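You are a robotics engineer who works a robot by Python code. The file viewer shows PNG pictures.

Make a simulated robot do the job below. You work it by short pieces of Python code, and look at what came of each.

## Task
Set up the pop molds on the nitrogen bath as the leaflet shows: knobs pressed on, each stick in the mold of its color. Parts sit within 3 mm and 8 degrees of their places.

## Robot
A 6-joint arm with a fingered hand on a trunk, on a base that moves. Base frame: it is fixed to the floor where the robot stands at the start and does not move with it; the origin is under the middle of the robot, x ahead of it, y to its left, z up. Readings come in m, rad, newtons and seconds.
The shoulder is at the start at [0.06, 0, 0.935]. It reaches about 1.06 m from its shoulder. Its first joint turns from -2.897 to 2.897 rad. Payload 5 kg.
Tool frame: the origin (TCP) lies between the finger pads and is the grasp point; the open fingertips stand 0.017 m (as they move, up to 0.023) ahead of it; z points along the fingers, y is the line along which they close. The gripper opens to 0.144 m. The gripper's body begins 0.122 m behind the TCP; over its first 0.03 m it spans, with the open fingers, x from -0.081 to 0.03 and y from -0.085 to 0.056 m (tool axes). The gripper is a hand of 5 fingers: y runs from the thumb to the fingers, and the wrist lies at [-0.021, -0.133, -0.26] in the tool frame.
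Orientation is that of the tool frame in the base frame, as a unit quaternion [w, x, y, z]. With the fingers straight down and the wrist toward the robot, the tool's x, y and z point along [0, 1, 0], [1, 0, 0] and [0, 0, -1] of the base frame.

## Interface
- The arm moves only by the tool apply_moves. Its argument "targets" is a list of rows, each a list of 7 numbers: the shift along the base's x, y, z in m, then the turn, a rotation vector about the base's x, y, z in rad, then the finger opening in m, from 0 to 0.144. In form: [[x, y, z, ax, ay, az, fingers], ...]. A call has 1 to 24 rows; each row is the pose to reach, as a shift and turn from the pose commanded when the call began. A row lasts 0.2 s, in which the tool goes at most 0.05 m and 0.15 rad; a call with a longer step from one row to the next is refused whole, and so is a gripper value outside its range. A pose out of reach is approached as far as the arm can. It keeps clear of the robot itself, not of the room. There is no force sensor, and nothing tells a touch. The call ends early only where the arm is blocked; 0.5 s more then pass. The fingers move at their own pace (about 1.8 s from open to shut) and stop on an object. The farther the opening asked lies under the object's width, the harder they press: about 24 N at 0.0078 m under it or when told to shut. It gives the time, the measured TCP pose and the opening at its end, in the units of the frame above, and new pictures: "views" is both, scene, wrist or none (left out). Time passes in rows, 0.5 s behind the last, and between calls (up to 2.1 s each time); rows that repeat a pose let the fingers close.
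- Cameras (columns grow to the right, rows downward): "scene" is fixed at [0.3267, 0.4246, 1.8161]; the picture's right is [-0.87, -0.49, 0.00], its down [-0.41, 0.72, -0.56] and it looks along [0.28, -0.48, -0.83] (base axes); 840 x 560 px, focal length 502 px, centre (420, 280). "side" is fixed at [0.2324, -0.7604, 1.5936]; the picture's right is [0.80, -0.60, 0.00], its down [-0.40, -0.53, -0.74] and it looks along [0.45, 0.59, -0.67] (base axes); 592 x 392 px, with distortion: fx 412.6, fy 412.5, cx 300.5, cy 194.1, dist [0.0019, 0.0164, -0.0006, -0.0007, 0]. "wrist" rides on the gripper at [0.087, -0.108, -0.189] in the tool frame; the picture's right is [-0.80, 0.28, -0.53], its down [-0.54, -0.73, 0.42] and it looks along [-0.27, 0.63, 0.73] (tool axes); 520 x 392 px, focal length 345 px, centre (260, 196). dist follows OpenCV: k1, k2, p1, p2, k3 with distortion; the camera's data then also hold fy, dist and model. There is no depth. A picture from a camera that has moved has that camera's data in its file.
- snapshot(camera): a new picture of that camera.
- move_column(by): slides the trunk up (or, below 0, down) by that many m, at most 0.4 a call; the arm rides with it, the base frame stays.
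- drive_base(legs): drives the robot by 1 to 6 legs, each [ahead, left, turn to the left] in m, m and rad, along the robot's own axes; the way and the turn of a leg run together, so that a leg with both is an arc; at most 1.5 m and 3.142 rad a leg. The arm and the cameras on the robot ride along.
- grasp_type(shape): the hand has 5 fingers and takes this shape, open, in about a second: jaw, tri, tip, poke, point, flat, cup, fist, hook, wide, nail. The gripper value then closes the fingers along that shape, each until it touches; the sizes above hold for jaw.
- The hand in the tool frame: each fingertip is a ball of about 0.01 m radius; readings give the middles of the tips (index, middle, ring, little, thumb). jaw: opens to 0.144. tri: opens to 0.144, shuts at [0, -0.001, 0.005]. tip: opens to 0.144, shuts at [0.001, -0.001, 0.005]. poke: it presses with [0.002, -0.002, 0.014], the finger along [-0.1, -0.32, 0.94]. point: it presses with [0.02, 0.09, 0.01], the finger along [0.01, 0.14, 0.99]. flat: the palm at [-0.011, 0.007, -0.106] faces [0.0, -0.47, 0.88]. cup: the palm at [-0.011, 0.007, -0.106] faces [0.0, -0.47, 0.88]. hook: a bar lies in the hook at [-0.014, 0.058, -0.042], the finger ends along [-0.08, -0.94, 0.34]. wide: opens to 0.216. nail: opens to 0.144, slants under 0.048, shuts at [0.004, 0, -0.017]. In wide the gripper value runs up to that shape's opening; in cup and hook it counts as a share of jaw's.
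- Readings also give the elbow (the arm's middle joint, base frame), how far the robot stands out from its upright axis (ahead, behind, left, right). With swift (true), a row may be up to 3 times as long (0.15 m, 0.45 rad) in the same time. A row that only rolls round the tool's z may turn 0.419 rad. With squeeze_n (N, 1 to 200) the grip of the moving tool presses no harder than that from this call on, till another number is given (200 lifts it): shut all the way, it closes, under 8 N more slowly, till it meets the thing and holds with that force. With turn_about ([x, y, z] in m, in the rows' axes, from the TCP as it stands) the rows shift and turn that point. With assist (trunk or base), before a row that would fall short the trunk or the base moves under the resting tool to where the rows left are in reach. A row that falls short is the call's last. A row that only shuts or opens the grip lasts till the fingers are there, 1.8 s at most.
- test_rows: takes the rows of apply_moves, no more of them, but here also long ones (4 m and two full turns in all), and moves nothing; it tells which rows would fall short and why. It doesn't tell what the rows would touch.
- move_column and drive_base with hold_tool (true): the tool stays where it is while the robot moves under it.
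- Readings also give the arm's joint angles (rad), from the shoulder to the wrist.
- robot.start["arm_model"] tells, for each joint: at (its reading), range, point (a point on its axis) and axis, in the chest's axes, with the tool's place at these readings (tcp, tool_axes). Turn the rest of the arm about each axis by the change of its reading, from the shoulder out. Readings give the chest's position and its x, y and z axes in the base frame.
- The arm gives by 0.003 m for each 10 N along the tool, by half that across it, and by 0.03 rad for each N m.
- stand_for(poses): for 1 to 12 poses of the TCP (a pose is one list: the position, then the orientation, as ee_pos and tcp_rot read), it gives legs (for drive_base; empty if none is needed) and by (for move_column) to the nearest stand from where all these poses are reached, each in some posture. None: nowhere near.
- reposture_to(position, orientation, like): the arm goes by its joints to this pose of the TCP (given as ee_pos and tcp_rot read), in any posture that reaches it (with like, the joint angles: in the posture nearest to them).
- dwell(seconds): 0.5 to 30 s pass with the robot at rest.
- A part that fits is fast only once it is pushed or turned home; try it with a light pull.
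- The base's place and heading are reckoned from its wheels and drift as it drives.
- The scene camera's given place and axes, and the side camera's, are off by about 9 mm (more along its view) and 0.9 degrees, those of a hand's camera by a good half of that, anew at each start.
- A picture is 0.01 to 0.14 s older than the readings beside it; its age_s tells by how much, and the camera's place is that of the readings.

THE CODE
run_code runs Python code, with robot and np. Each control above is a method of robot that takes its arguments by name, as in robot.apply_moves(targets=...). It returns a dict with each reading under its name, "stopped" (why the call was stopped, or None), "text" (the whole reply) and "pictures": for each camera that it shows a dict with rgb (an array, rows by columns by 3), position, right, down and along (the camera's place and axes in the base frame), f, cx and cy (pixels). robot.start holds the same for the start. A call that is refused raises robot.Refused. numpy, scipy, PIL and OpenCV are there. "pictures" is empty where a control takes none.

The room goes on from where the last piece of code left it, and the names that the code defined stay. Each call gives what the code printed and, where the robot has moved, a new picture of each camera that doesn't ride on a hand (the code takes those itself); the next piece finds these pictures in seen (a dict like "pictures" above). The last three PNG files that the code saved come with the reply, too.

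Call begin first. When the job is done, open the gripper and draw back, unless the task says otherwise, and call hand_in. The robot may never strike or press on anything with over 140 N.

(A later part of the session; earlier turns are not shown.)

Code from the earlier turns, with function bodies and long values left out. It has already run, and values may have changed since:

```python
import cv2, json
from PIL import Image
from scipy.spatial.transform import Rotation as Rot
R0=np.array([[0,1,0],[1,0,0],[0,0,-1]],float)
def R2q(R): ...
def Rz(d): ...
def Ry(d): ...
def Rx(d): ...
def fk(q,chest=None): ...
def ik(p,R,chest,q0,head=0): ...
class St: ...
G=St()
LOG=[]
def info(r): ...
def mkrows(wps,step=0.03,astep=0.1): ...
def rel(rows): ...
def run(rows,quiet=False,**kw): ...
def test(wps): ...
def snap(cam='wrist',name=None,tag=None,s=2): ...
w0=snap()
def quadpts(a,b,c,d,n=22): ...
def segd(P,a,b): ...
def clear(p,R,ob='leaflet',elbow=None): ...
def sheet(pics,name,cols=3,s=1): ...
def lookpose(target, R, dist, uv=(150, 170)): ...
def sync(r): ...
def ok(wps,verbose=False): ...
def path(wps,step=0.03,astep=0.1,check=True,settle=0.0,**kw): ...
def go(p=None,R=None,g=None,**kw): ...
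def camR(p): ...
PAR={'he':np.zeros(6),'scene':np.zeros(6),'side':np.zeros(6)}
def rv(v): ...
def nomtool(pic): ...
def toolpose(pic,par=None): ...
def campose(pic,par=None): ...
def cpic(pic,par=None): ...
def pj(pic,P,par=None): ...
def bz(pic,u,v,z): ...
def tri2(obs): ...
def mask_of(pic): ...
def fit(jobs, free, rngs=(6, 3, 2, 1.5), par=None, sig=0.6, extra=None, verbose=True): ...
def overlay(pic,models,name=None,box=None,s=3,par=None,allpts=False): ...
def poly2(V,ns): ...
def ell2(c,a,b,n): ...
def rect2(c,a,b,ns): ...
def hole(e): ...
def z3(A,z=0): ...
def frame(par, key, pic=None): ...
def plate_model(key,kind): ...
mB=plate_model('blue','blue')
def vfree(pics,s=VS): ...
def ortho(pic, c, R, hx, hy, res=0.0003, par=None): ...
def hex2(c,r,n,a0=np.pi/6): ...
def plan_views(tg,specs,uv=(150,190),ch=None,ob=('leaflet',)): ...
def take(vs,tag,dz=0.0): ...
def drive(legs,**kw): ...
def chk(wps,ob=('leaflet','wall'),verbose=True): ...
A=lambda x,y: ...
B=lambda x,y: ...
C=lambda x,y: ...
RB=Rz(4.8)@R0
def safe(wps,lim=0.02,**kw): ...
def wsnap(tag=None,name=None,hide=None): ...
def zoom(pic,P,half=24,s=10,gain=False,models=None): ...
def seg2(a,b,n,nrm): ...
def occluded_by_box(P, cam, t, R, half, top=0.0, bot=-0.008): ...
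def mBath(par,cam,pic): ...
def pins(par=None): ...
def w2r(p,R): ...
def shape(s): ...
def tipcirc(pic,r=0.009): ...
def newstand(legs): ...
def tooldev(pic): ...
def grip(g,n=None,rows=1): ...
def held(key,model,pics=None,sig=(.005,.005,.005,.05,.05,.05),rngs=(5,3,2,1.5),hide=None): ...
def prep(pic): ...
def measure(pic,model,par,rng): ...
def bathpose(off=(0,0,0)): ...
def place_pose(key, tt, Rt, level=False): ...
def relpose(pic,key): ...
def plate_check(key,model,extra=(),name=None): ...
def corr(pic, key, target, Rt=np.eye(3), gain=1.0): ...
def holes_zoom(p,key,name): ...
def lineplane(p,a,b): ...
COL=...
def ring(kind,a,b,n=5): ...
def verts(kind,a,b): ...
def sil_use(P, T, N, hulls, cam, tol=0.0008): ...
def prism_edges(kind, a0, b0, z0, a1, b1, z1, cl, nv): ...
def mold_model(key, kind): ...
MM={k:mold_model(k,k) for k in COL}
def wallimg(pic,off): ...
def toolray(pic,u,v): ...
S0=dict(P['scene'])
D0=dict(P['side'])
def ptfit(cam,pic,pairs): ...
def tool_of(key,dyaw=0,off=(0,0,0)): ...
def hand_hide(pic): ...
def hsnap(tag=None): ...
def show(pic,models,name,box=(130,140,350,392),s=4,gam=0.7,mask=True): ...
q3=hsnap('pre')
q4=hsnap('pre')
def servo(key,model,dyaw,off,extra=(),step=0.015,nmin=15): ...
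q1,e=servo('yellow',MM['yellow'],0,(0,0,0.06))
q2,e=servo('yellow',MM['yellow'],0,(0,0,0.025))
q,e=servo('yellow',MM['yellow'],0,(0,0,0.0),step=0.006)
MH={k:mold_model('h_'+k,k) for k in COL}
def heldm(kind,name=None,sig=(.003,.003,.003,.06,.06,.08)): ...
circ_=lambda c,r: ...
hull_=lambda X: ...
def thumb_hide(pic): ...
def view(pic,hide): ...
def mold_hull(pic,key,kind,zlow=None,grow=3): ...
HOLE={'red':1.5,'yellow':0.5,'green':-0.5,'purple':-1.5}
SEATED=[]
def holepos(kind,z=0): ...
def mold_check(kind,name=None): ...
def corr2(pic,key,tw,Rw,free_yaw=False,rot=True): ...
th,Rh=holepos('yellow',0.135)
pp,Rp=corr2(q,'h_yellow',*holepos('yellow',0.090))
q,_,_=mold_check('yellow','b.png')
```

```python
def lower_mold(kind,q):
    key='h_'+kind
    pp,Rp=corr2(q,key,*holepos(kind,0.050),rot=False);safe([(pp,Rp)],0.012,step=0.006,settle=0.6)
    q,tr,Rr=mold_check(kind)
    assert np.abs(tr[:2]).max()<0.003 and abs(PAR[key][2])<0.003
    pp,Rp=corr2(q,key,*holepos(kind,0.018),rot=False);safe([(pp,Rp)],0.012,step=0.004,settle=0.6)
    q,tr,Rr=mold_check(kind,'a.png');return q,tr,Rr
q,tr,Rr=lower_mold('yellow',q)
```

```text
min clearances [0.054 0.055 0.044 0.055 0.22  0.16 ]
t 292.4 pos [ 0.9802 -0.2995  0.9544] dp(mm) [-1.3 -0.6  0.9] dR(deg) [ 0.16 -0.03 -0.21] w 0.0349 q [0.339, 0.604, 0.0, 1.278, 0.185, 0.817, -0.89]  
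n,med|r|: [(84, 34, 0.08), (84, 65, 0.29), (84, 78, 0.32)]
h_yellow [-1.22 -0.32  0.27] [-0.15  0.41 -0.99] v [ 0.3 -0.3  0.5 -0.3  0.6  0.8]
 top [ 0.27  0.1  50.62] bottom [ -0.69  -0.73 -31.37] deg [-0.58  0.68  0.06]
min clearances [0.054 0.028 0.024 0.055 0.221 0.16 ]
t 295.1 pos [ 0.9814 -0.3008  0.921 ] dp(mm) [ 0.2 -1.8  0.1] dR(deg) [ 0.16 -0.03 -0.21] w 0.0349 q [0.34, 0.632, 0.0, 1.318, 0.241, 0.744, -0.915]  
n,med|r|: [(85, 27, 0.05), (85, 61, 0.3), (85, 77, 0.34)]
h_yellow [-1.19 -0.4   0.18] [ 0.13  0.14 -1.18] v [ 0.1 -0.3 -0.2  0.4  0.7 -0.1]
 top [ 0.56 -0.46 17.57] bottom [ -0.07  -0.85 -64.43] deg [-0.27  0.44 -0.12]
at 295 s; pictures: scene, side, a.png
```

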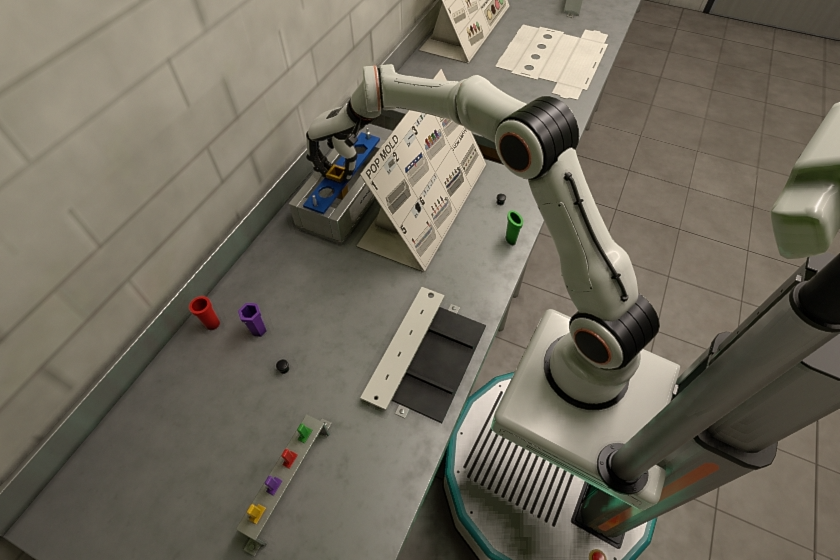

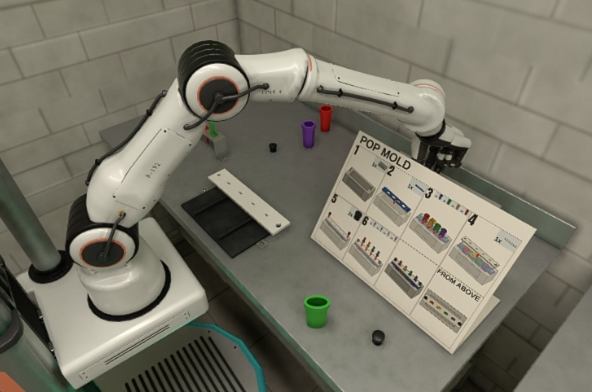

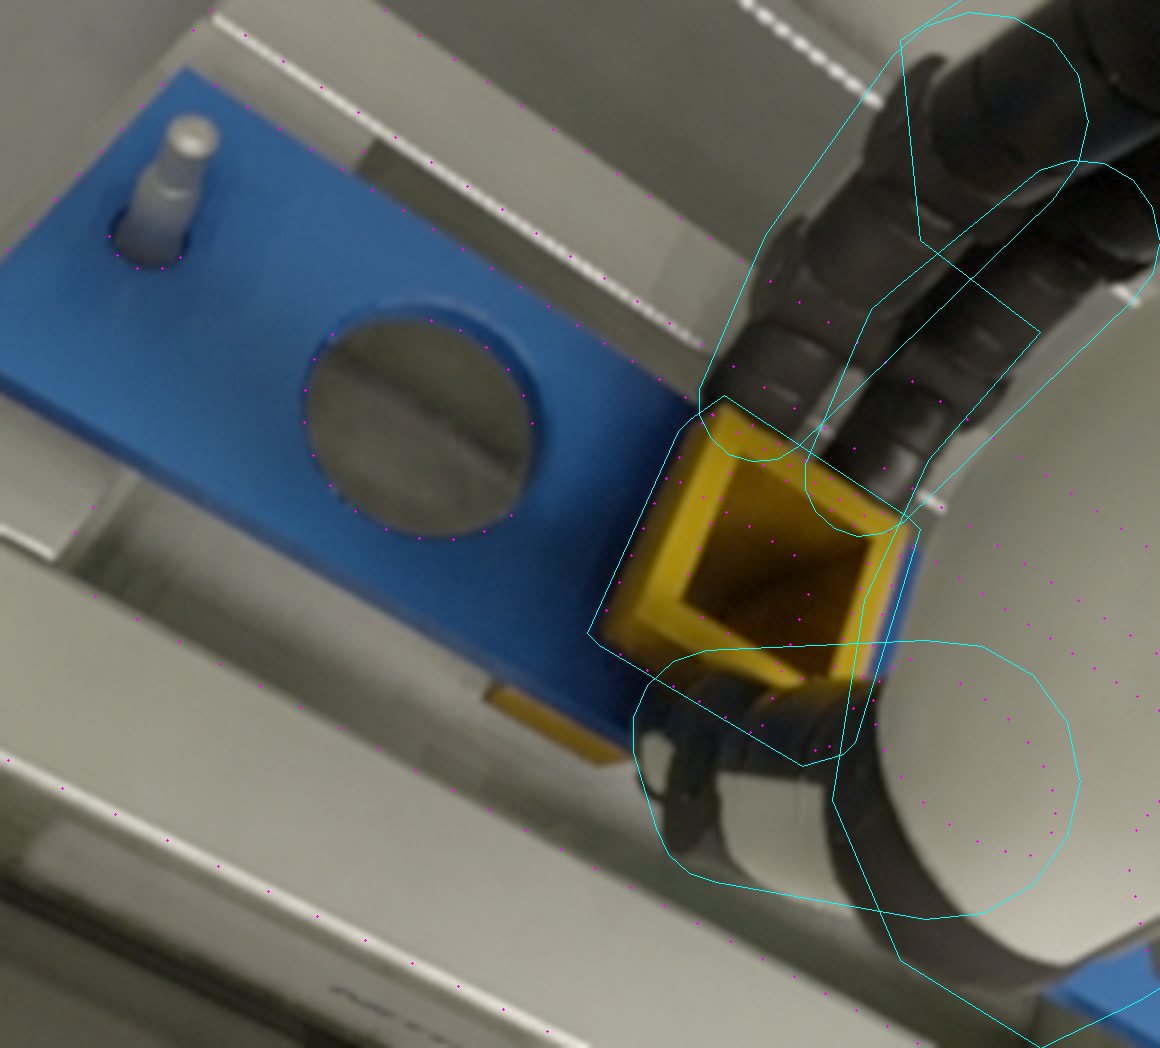

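```python
def release_mold(kind,w,name='a.png'):
    grip(w-0.001,rows=2);grip(w+0.008,rows=2)
    go(G.p+[0,0,0.025],g=w+0.016,step=0.008,quiet=True);safe([(G.p+[0,0,0.04],None)],0.012,step=0.015,settle=0.6,quiet=True)
    th,Rh=holepos(kind,0.012);PAR[kind+'_start']=PAR.get(kind,np.zeros(6)).copy();PAR[kind]=np.array([*th,0,0,PAR['blue'][5]])
    q=hsnap('seat');q['occ']=['blue'];q['zmin']={kind:-0.010}
    qp=view(q,q['hide']+[mold_hull(q,k,k,-0.012) for k in SEATED+[kind]])
    SD=fit([(q,MM[kind]),(qp,mB),(qp,mBath)],{kind:[.002,.002,.003,0,0,.05 if kind!='red' else 0],**vfree([q],[0.001]*3+[0.0015]*3)},rngs=(3,2,1.5))
    t,R=frame(PAR,kind);print('seat',np.round((t-th)@Rh*1000,2),np.round(np.degrees(PAR[kind][5]-PAR['blue'][5]),2),np.round(SD[kind]*1000,2))
    SEATED.append(kind);show(q,[MM[kind],mB],name,(20,130,350,392),3.5,mask=False);return q
q=release_mold('yellow',0.040)
```

```text
w 0.0373 tips [[0.0132, 0.0289, 0.0045], [-0.0126, 0.0292, 0.0058], [-0.0348, -0.0054, -0.0931], [-0.0523, -0.0085, -0.1002], [-0.0004, -0.0312, 0.0046]] [-0.     -0.0017  0.0001]
w 0.0492 tips [[0.0123, 0.034, 0.0046], [-0.0131, 0.0351, 0.0064], [-0.0348, -0.0089, -0.0814], [-0.0516, -0.0114, -0.0889], [-0.0007, -0.0363, 0.0044]] [-0.     -0.0017 -0.0001]
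min clearances [0.054 0.067 0.051 0.056 0.221 0.16 ]
n,med|r|: [(86, 29, 0.03), (86, 60, 0.22), (86, 100, 0.26)]
seat [-0.06  0.07 -0.02] -0.13 [ 0.6   0.42  1.32  0.    0.   12.51]
at 300 s; pictures: scene, side, a.png
```

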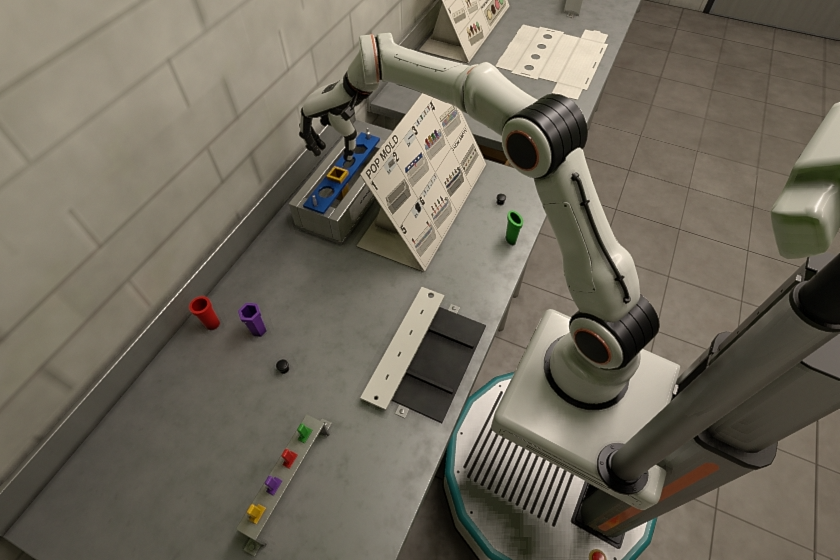

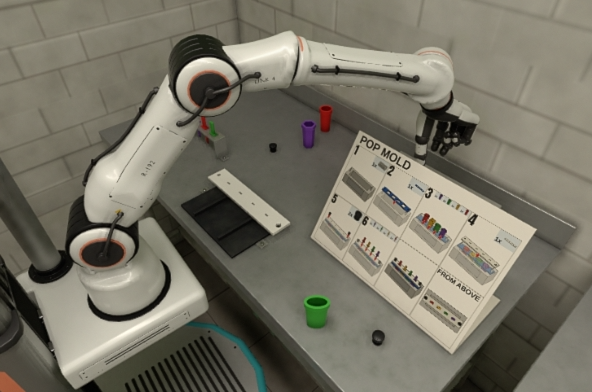

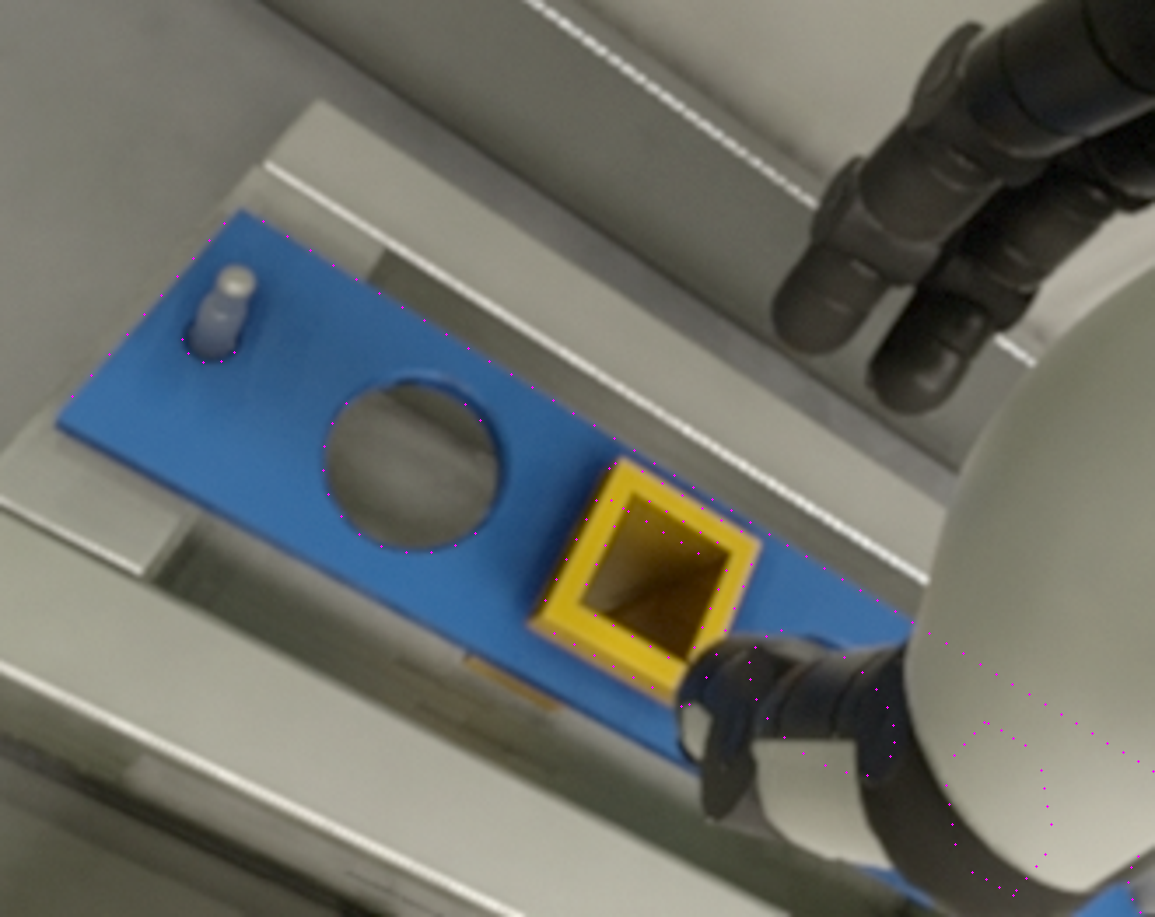

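```python
pw,Rw=tool_of('purple')
safe([([0.975,-0.25,1.02],None),([0.96,-0.05,1.02],None),(pw+[0,0,0.10],Rw)])
go(g=0.060,quiet=True);G.bias=np.zeros(3)
q1,e1=servo('purple',MM['purple'],0,(0,0,0.06),extra=[MM['red']])
q2,e2=servo('purple',MM['purple'],0,(0,0,0.025))
Image.fromarray(np.hstack([show(q,[MM['purple']],None,s=3.5,mask=False) for q in (q1,q2)])).save('a.png')
```

```text
min clearances [0.051 0.093 0.07  0.056 0.222 0.161]
t 304.1 pos [0.923  0.1162 0.9861] dp(mm) [-1.2  0.5  2. ] dR(deg) [-0.25 -0.07  0.2 ] w 0.0566 q [-0.401, 0.428, 0.0, 1.466, -0.677, 0.831, 0.55]  
n,med|r|: [(87, 78, 0.18), (87, 95, 0.11)]
 err mm [-0.77  0.01  0.47] deg [-0.22 -0.11  0.21] n 78
n,med|r|: [(88, 75, 0.19)]
 err mm [-1.75 -1.53 -1.78] deg [-0.29 -0.1   0.21] n 75
at 308 s; pictures: scene, side, a.png
```

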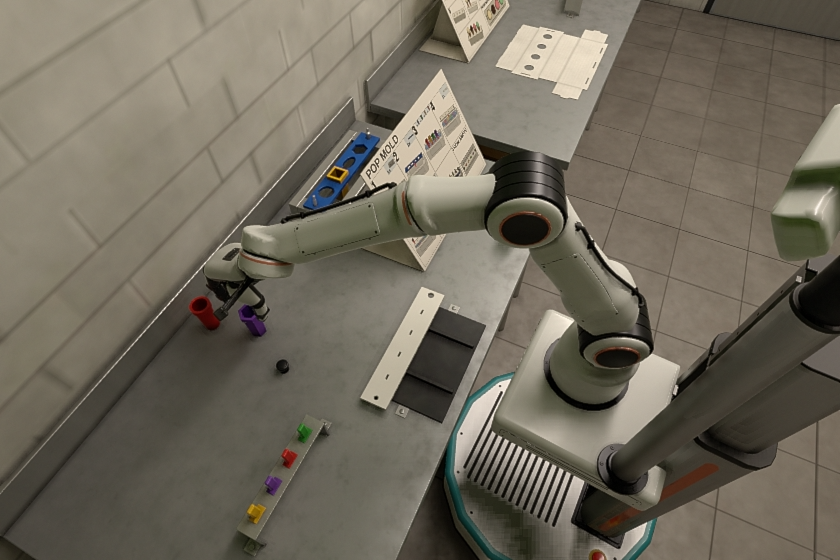

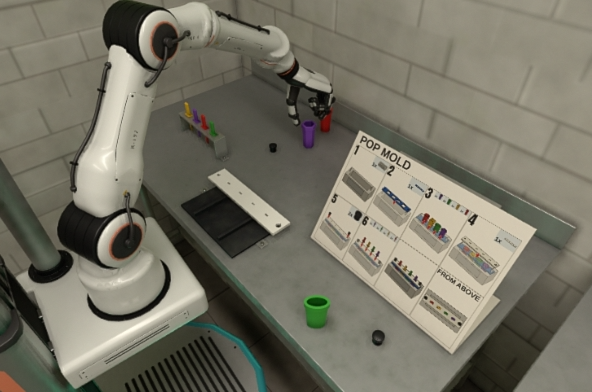

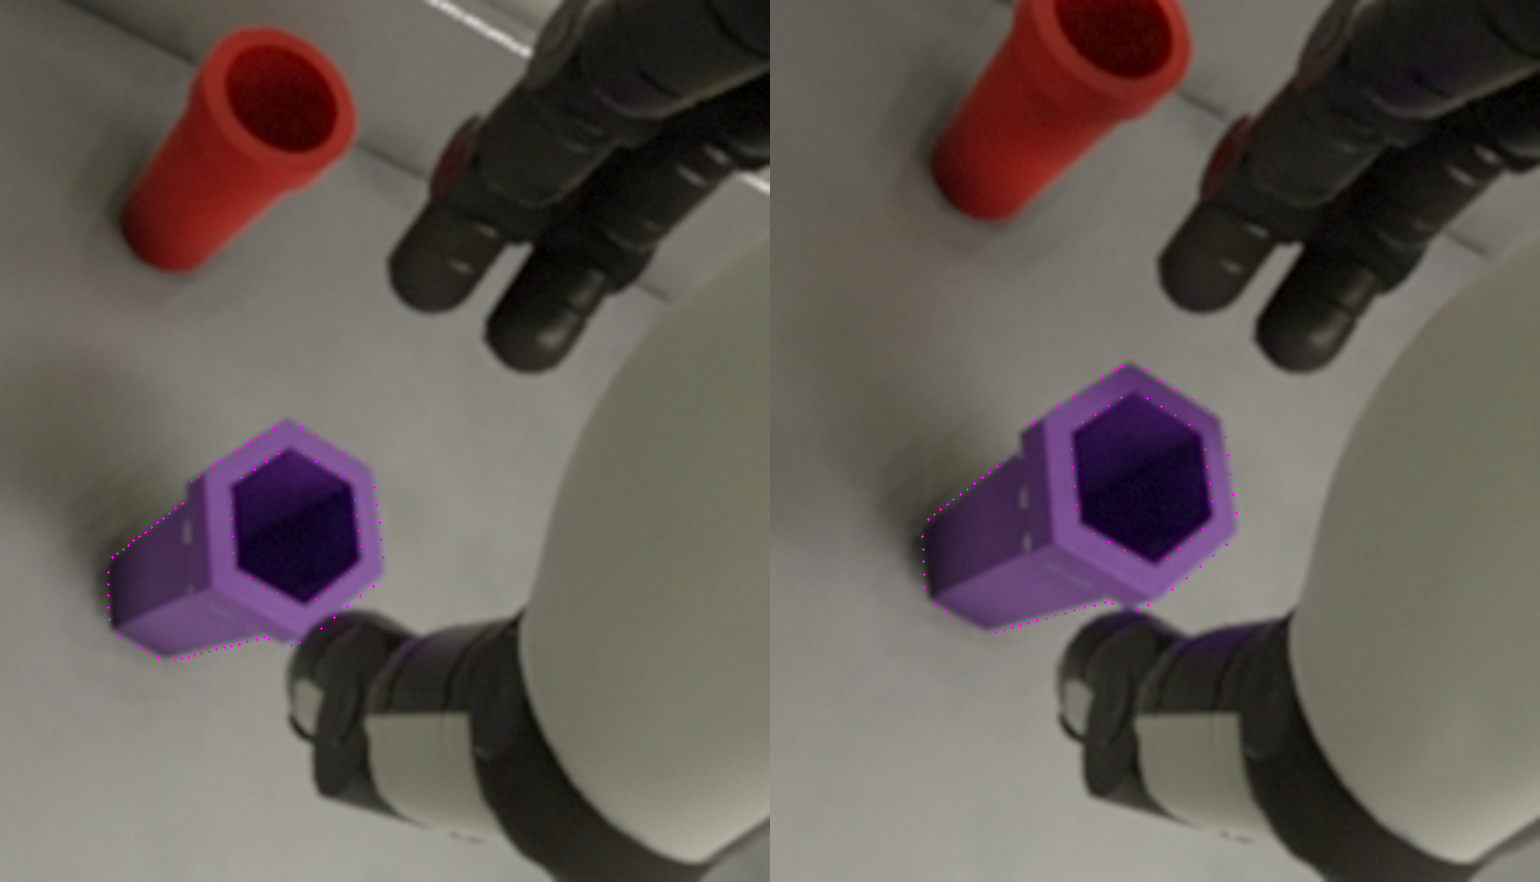

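```python
def heldm(kind,name=None,sig=(.003,.003,.001,.06,.06,.08)):
    q=hsnap('held');key='h_'+kind;s=list(sig)
    if kind=='red': s[5]=0
    qm=view(q,thumb_hide(q));SD=fit([(qm,MH[kind])],{key:s},rngs=(6,3,2,1.5))
    print(key,np.round(PAR[key][:3]*1000,2),np.round(np.degrees(PAR[key][3:]),2),'sd',np.round(SD[key][:3]*1000,2),np.round(np.degrees(SD[key][3:]),2),'w',G.last['gripper_width'])
    if name: show(qm,[MH[kind]],name,(170,170,330,370),4)
    return q
G.bias=-(e1+e2)/2
q,e=servo('purple',MM['purple'],0,(0,0,0.0),step=0.006)
if np.abs(e).max()>0.001: go(G.p-e,settle=0.4)
grip(0.046);grip(0.0,10,4)
PAR['h_purple']=np.zeros(6)
q=heldm('purple','a.png')
go(G.p+[0,0,0.03],step=0.006,settle=1.0);q=heldm('purple','b.png')
```

```text
n,med|r|: [(89, 67, 0.23)]
 err mm [ 0.47 -2.   -1.34] deg [-0.26 -0.08  0.21] n 67
t 310.2 pos [0.9239 0.1176 0.8872] dp(mm) [-0.5 -1.4  0.3] dR(deg) [-0.25 -0.05  0.24] w 0.0605 q [-0.403, 0.524, 0.0, 1.576, -0.768, 0.623, 0.789]  
w 0.0464 tips [[0.0121, 0.0323, 0.0062], [-0.0125, 0.0331, 0.005], [-0.0346, -0.0104, -0.0788], [-0.0515, -0.0126, -0.0882], [0.0004, -0.034, 0.0039]] [-0.0006 -0.0014  0.0002]
w 0.037 tips [[0.0117, 0.0284, 0.006], [-0.0119, 0.0282, 0.0061], [-0.0355, -0.0092, -0.0888], [-0.0519, -0.0095, -0.0973], [0.0004, -0.0291, 0.0044]] [-0.0006 -0.0014  0.0002]
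n,med|r|: [(90, 63, 0.18)]
h_purple [-2.31 -0.44 -0.35] [ 0.57 -0.61 -2.24] sd [0.39 0.26 0.61] [0.26 0.21 0.69] w 0.037
t 315.2 pos [0.9236 0.1198 0.9171] dp(mm) [-0.8  0.8  0.2] dR(deg) [-0.25 -0.05  0.24] w 0.0376 q [-0.405, 0.492, 0.0, 1.545, -0.731, 0.686, 0.71]  
n,med|r|: [(91, 67, 0.15)]
h_purple [-2.   -0.56 -0.49] [ 0.62 -0.01 -2.35] sd [0.38 0.26 0.6 ] [0.17 0.2  0.64] w 0.0376
at 315 s; pictures: scene, side, a.png, b.png
```

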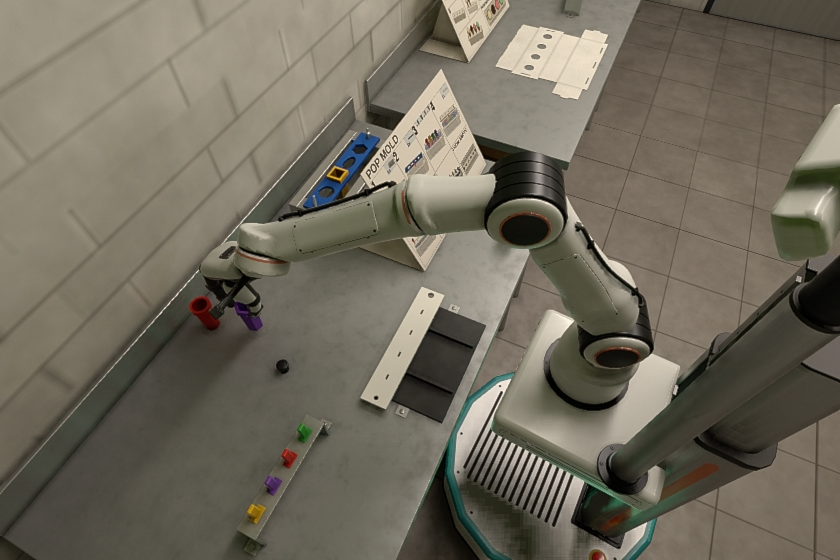

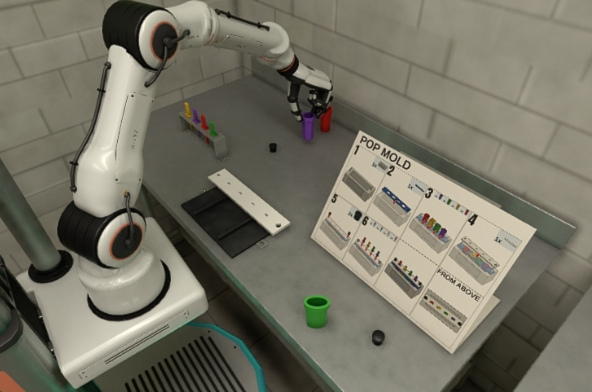

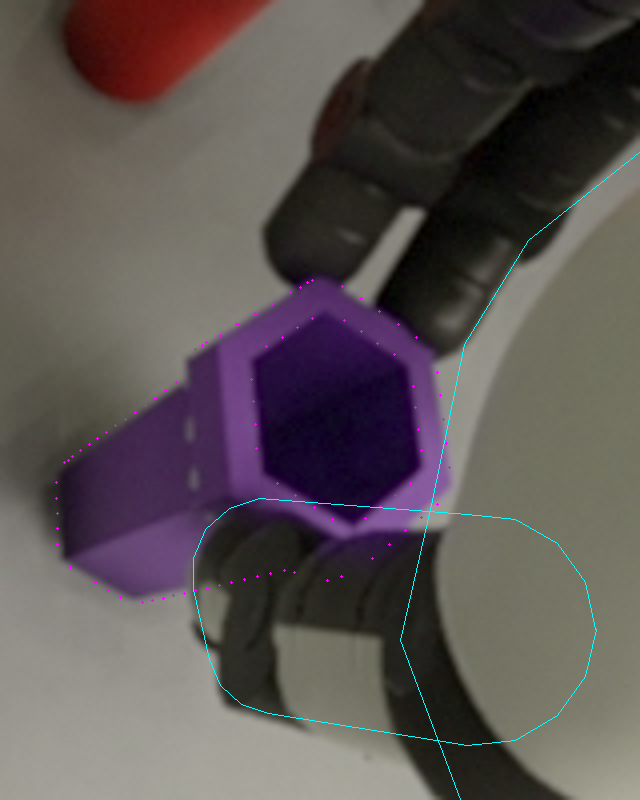

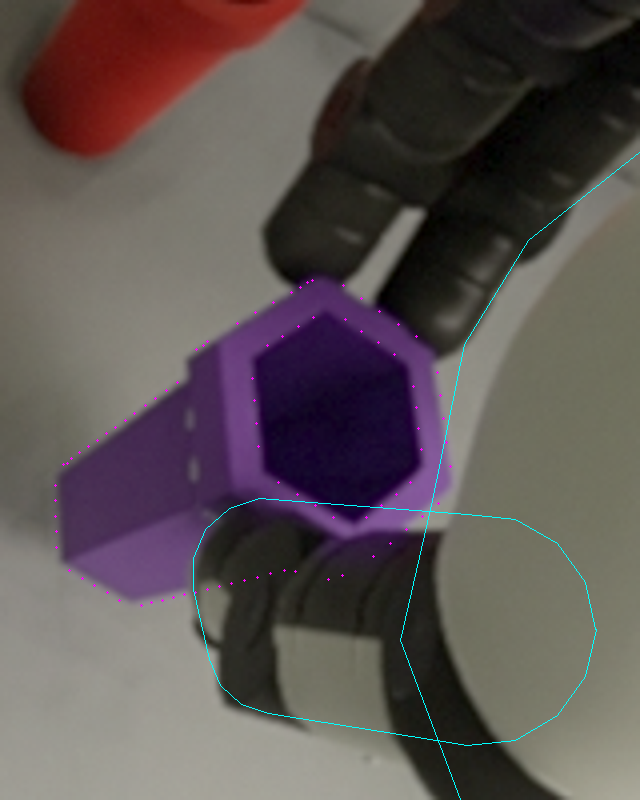

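```python
def to_hole(kind,via):
    key='h_'+kind
    pp,Rp=w2r(*place_pose(key,*holepos(kind,0.135)))
    safe([(v if v is not None else None,Rp if i else None) for i,v in enumerate(via)]+[(pp,Rp)],step=0.025,settle=0.8)
    q,_,_=mold_check(kind)
    pp,Rp=corr2(q,key,*holepos(kind,0.092),free_yaw=(kind=='red'));safe([(pp,Rp)],step=0.01,settle=0.8)
    return mold_check(kind,'b.png')
q,tr,Rr=to_hole('purple',[G.p+[0,0,0.12],[0.965,-0.12,1.04]])
```

```text
min clearances [0.051 0.135 0.104 0.055 0.222 0.16 ]
t 322.5 pos [ 0.9888 -0.4156  1.0386] dp(mm) [-2.  -0.9 -0.4] dR(deg) [ 0.06 -0.03 -0.07] w 0.0369 q [0.497, 0.805, 0.0, 0.742, 0.054, 1.264, -1.073]  
n,med|r|: [(92, 69, 0.2), (92, 72, 0.14), (92, 105, 0.17)]
h_purple [-2.14 -1.23 -1.15] [ 0.26 -0.87 -2.27] v [ 0.4  0.5  0.8  0.4  0.2 -0.5]
 top [ -1.27  -1.17 135.04] bottom [ 0.13 -1.48 53.05] deg [-0.21 -0.98 -0.06]
min clearances [0.055 0.097 0.075 0.051 0.217 0.156]
t 324.4 pos [ 0.9901 -0.4134  0.997 ] dp(mm) [-1.8  0.   1.1] dR(deg) [-0.12 -0.21 -0.21] w 0.0389 q [0.492, 0.808, 0.0, 0.836, 0.096, 1.164, -1.073]  
n,med|r|: [(93, 70, 0.25), (93, 63, 0.24), (93, 104, 0.21)]
h_purple [-1.87 -1.34 -1.2 ] [-0.57 -1.63 -1.41] v [ 0.7 -0.3  0.   0.1  0.4 -0.7]
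 top [ 0.55  0.1  91.71] bottom [ 1.83 -1.33  9.73] deg [-1.   -0.88  0.86]
at 324 s; pictures: scene, side, b.png
```

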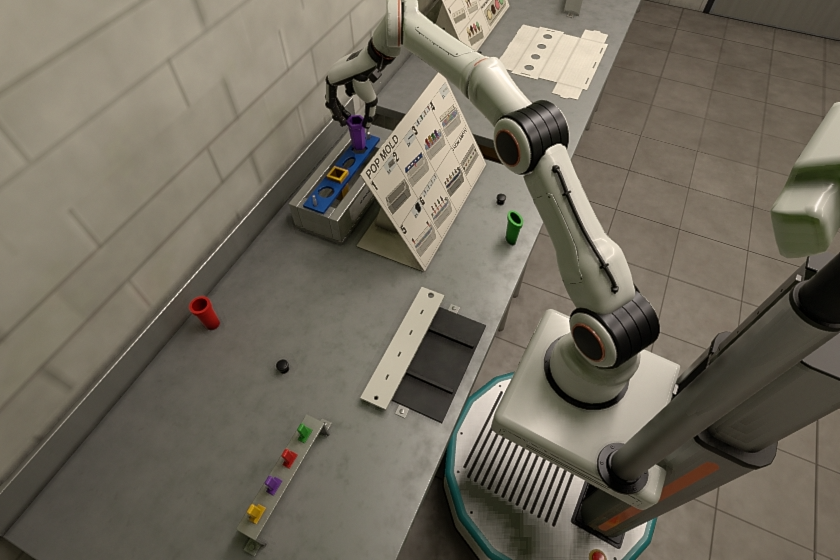

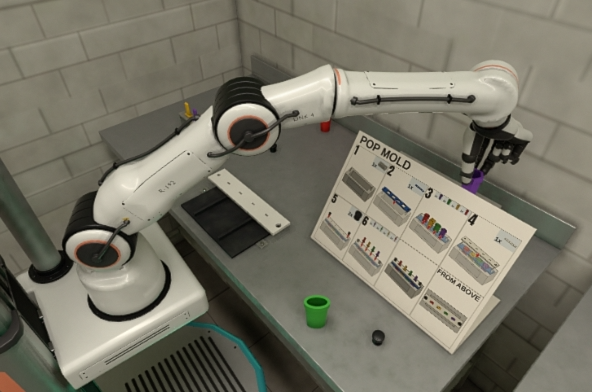

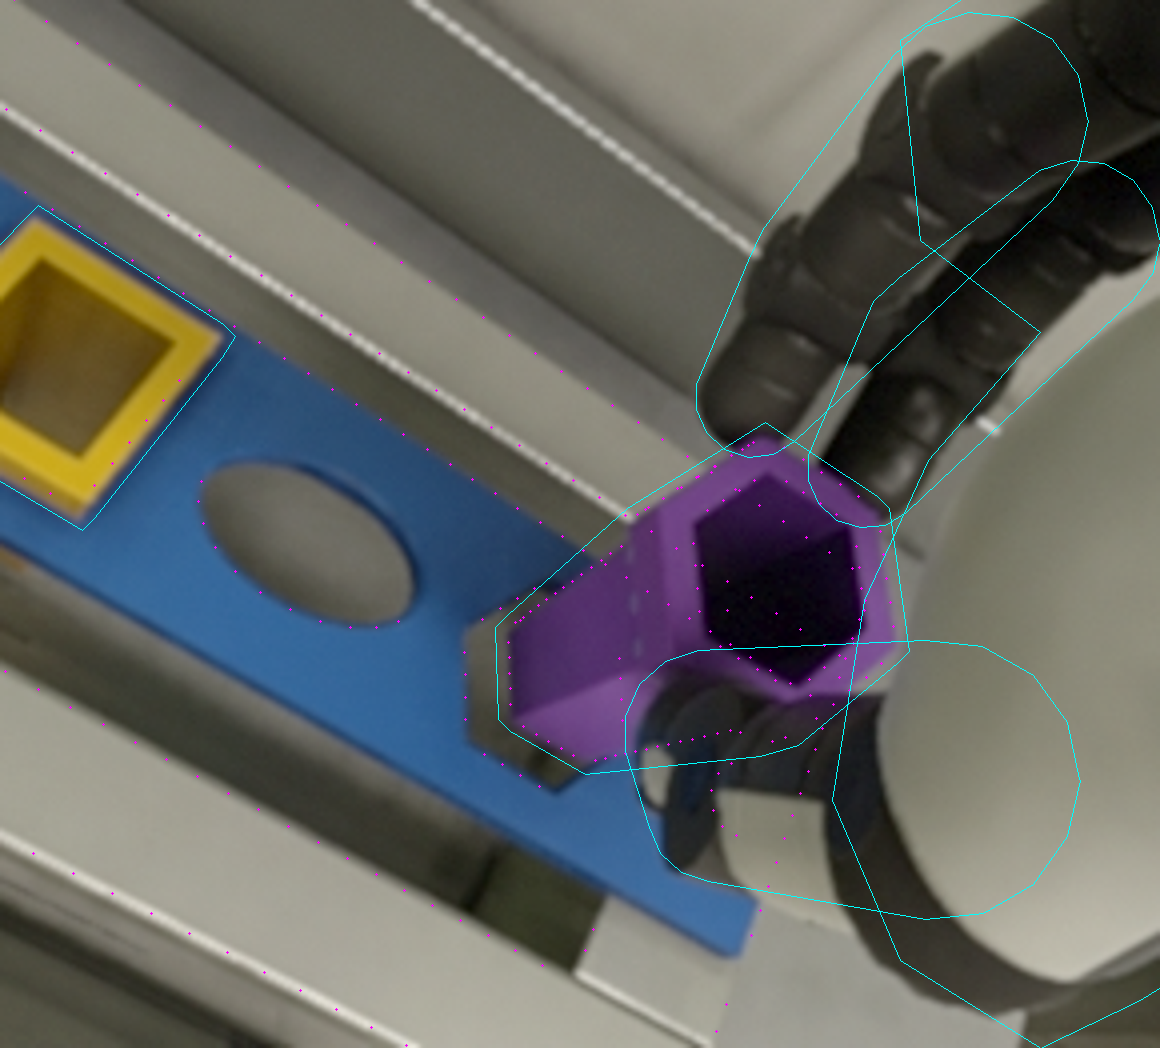

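```python
pp,Rp=corr2(q,'h_purple',*holepos('purple',0.088));safe([(pp,Rp)],step=0.01,settle=0.8)
q,tr,Rr=mold_check('purple')
assert np.abs((tr+Rr@[0,0,-0.082])[:2]).max()<0.0025
q,tr,Rr=lower_mold('purple',q)
```

```text
min clearances [0.058 0.098 0.074 0.049 0.215 0.154]
t 325.5 pos [ 0.9902 -0.4157  0.9932] dp(mm) [-1.2 -2.1  1. ] dR(deg) [ 0.1  -0.06  0.31] w 0.0389 q [0.494, 0.841, 0.0, 0.785, 0.072, 1.213, -1.061]  
n,med|r|: [(94, 64, 0.2), (94, 62, 0.23), (94, 105, 0.25)]
h_purple [-2.02 -0.92 -1.15] [-1.07 -1.79 -2.27] v [ 0.4  0.7 -0.5  0.6  0.4 -1.2]
 top [ 0.23  0.17 88.03] bottom [ 0.21 -0.26  6.03] deg [-0.31  0.01 -0.51]
min clearances [0.058 0.063 0.05  0.049 0.215 0.155]
t 327.7 pos [ 0.991  -0.4148  0.9545] dp(mm) [-0.2 -1.   0.4] dR(deg) [ 0.1  -0.06  0.31] w 0.0389 q [0.492, 0.84, 0.0, 0.881, 0.129, 1.108, -1.072]  
n,med|r|: [(95, 47, 0.17), (95, 51, 0.26), (95, 101, 0.25)]
h_purple [-2.08 -0.96 -1.21] [-0.85 -2.24 -2.37] v [-0.2  0.2 -0.   0.6  0.2 -1.3]
 top [-0.46  0.35 49.75] bottom [  0.13   0.32 -32.25] deg [-0.02 -0.42 -0.6 ]
min clearances [0.059 0.037 0.032 0.049 0.214 0.154]
t 330.0 pos [ 0.9919 -0.4139  0.922 ] dp(mm) [ 0.2  0.2 -0.4] dR(deg) [ 0.1  -0.06  0.23] w 0.0376 q [0.494, 0.853, 0.0, 0.932, 0.175, 1.035, -1.086]  
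n,med|r|: [(96, 42, 0.11), (96, 51, 0.4), (96, 96, 0.36)]
h_purple [-1.78 -1.04 -1.46] [-0.31 -0.84 -1.54] v [-0.2  0.1 -0.4  0.3  0.2 -0.7]
 top [ 0.6   0.06 17.25] bottom [ -0.78   0.65 -64.74] deg [0.42 0.96 0.2 ]
at 330 s; pictures: scene, side, a.png
```

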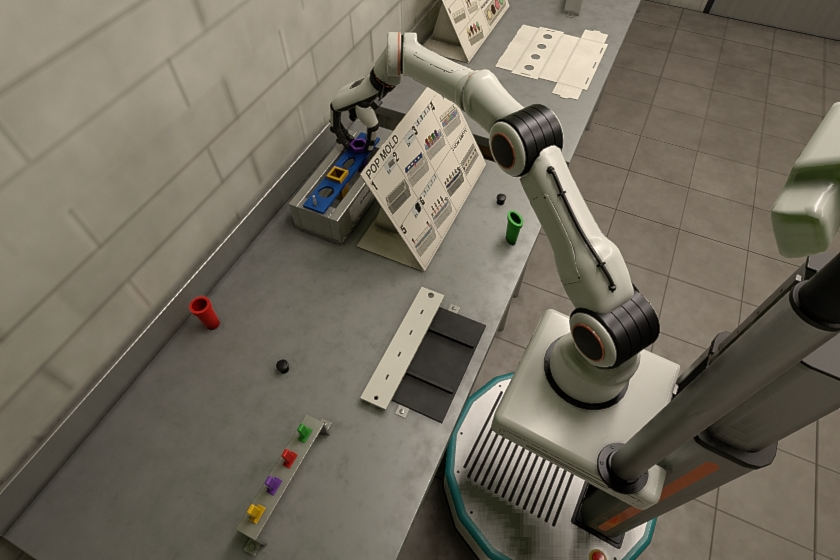

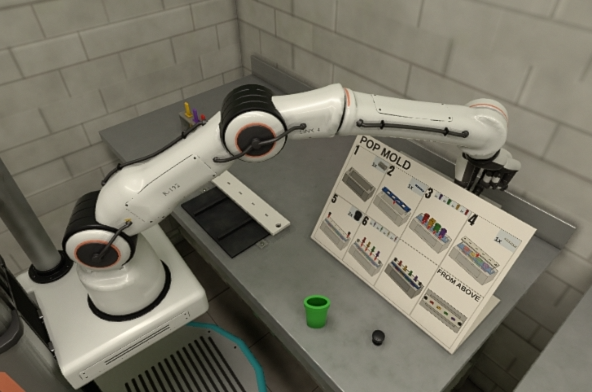

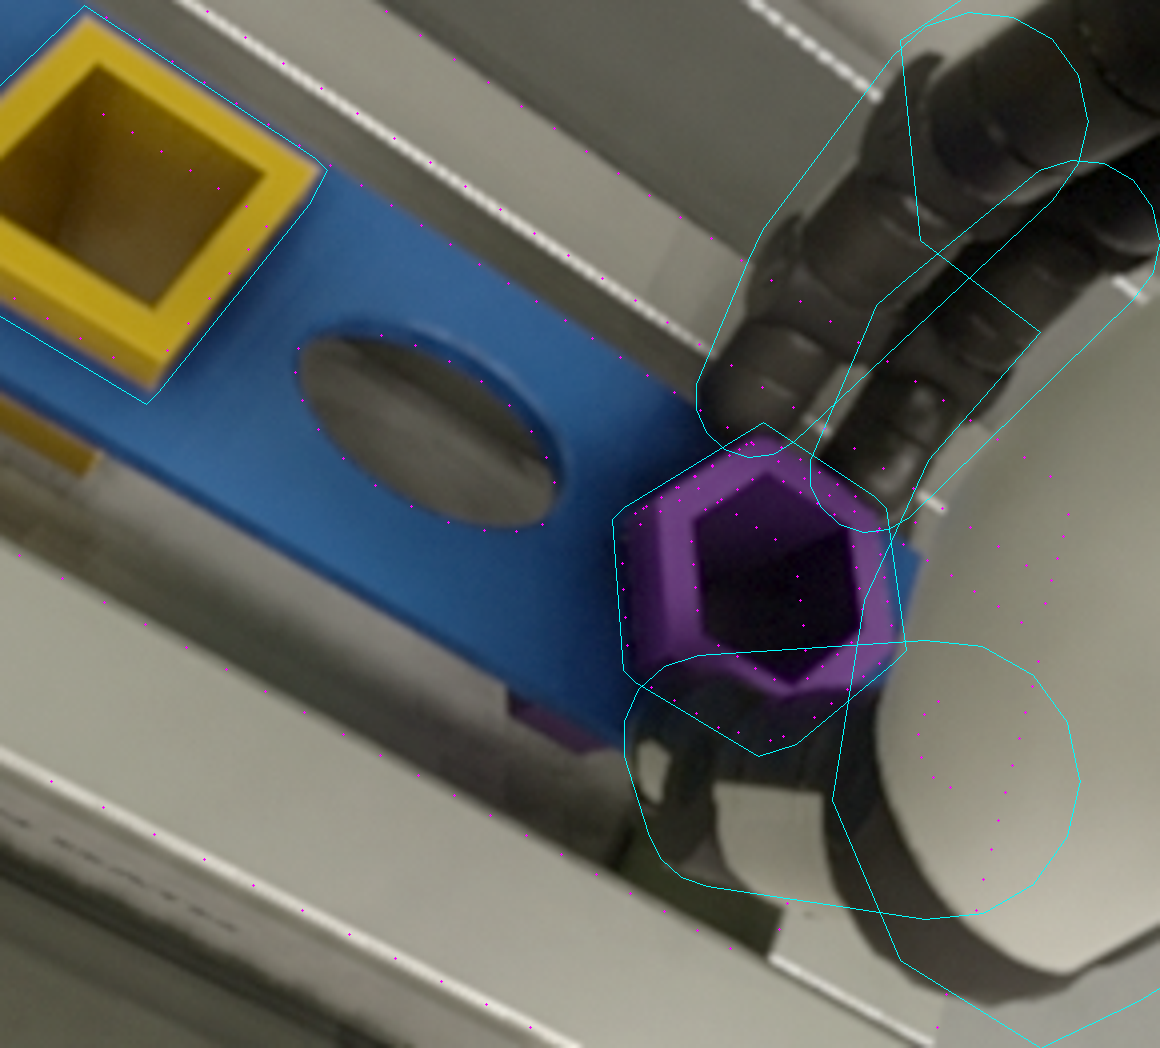

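```python
q=release_mold('purple',0.043)
g2=LOG[2];g2.setdefault('stand',0)
a_=bz(g2,375/2,645/2,0.884);b_=bz(g2,287/2,703/2,0.884);print(a_,b_);d=a_-b_
PAR['green']=np.array([0.5346,-0.4077,0.884,0,0,np.arctan2(d[1],d[0])-np.pi/2]);print(np.degrees(PAR['green'][5]))
w0['stand']=0
gj=[(p,MM['green']) for p in (g2,w0,S0,D0)]
SD=fit(gj,{'green':[.004,.004,.0005,0,0,.3],'green_d':[.002,.002,.002,.002,0,0,.002],**vfree([g2,w0],[0.001]*3+[0.002]*3)},rngs=(6,4,2,1.5))
print(PAR['green'],np.degrees(PAR['green'][5]),PAR['green_d'],SD['green'])
gc=[0.5346,-0.4077,0.85]
Image.fromarray(np.hstack([zoom(p,gc,h,int(480/2/h),models=[MM['green']]) for p,h in ((g2,48),(S0,24),(D0,24))])).save('b.png')
```

```text
w 0.0414 tips [[0.013, 0.0301, 0.0046], [-0.0126, 0.0314, 0.0049], [-0.0363, -0.0089, -0.083], [-0.0521, -0.0099, -0.0919], [0.0001, -0.0317, 0.0043]] [ 0.0002  0.0002 -0.0003]
w 0.051 tips [[0.0119, 0.0349, 0.005], [-0.0117, 0.0352, 0.0051], [-0.0361, -0.0097, -0.079], [-0.0518, -0.0119, -0.088], [0.0, -0.0369, 0.0039]] [ 0.0001  0.0002 -0.0003]
min clearances [0.058 0.075 0.058 0.049 0.214 0.154]
n,med|r|: [(97, 38, 0.07), (97, 56, 0.35), (97, 122, 0.18)]
seat [ 0.27 -0.59 -0.14] 0.11 [ 0.55  0.35  1.25  0.    0.   15.13]
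[ 0.5551 -0.4248  0.884 ] [ 0.5084 -0.3935  0.884 ]
-123.81215924053635
n,med|r|: [(2, 86, 0.11), (0, 85, 0.1), (9001, 81, 0.25), (9002, 88, 0.27)]
[ 0.5339 -0.4084  0.8848  0.      0.     -2.2261] -127.54355964769613 [0.0162 0.0104 0.0138 0.0115 0.012  0.082  0.0104] [0.0002 0.0002 0.0003 0.     0.     0.0087]
at 335 s; pictures: scene, side, a.png, b.png
```

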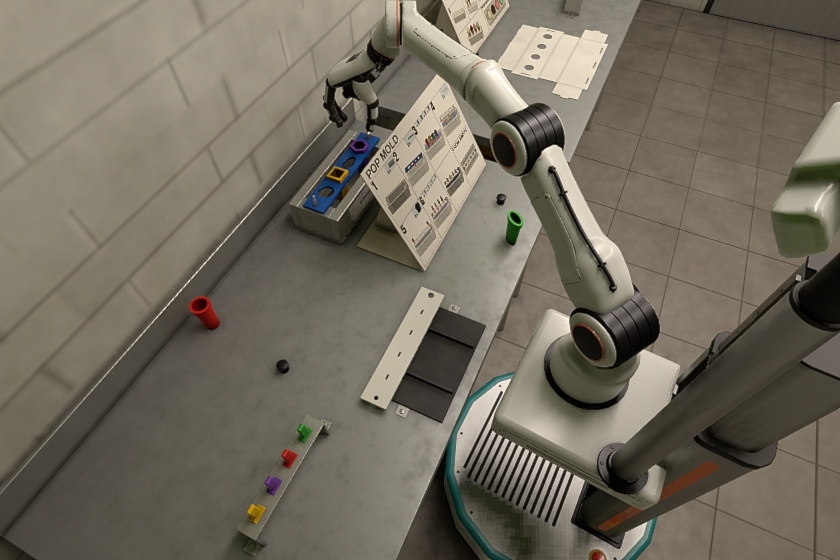

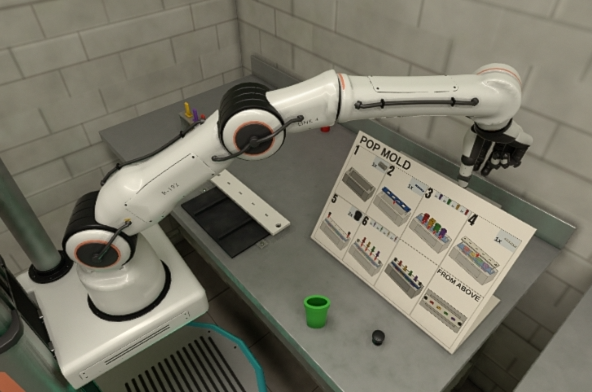

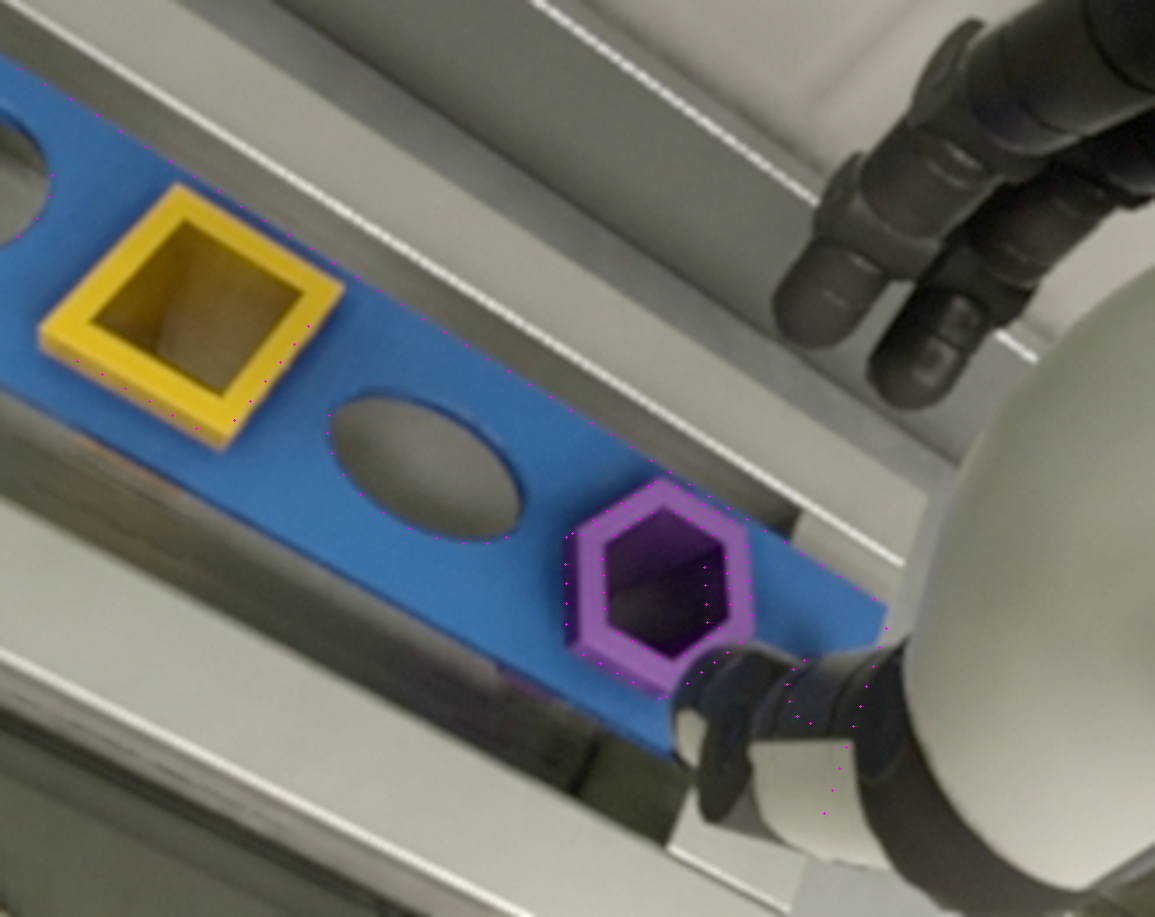

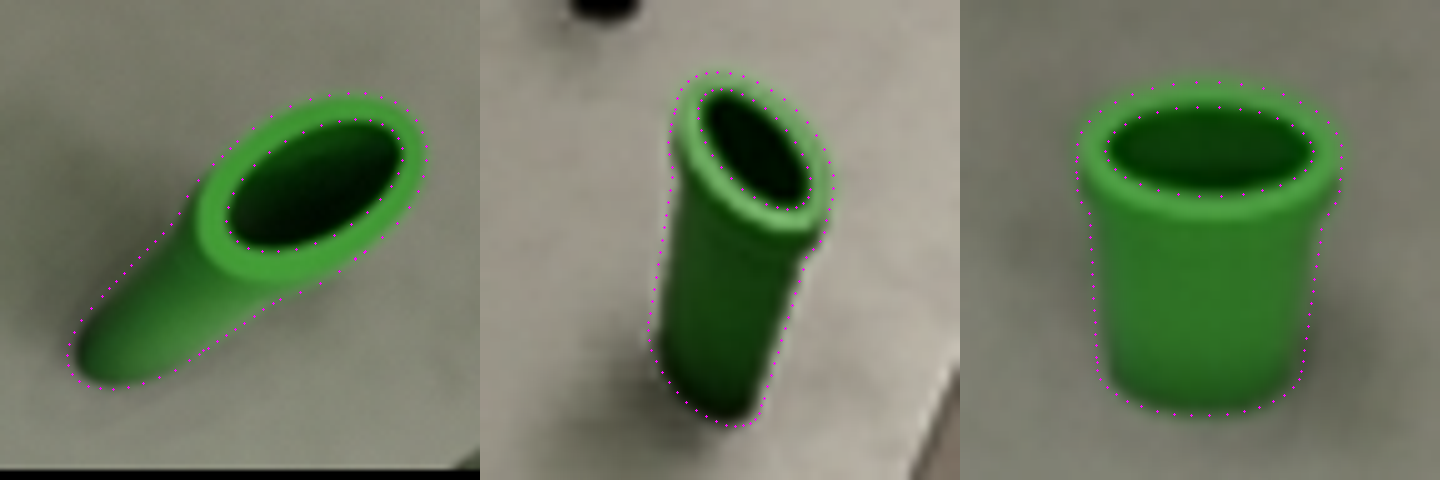

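```python
PAR['green'][5]+=np.pi
pw,Rw=tool_of('green');ch=np.array(G.last['chest position'])
wps=[([0.975,-0.35,1.06],RB),([0.94,-0.33,1.14],RB),([0.72,-0.33,1.14],RB),([0.62,-0.38,1.10],Rz(25)@R0),(pw+[0,0,0.10],Rw),(pw,Rw)]
qq=G.last['joint angles']
for p,R in wps:
    qq,e,pts=ik(p,R,ch,qq);print(np.round(qq,2),round(e,4))
chk([(np.array(p),R) for p,R in wps]);ok([(np.array(p),R,0.05) for p,R in wps],True)
```

```text
[ 0.42  0.62  0.    1.01  0.05  1.13 -0.93] 0.0
[ 0.41  0.49  0.    1.   -0.03  1.28 -0.92] 0.0
[ 0.62 -0.1   0.    1.75  0.14  1.21 -1.19] 0.0
[ 0.92 -0.08  0.    1.82  0.2   1.55 -1.96] 0.0
[ 1.08  0.1   0.    1.91  0.05  1.75 -2.7 ] 0.0
[ 1.08  0.23  0.    2.02  0.18  1.49 -2.73] 0.0
min clearances [0.032 0.105 0.079 0.053 0.218 0.158]
every row is in reach
at 335 s; pictures: scene, side
```

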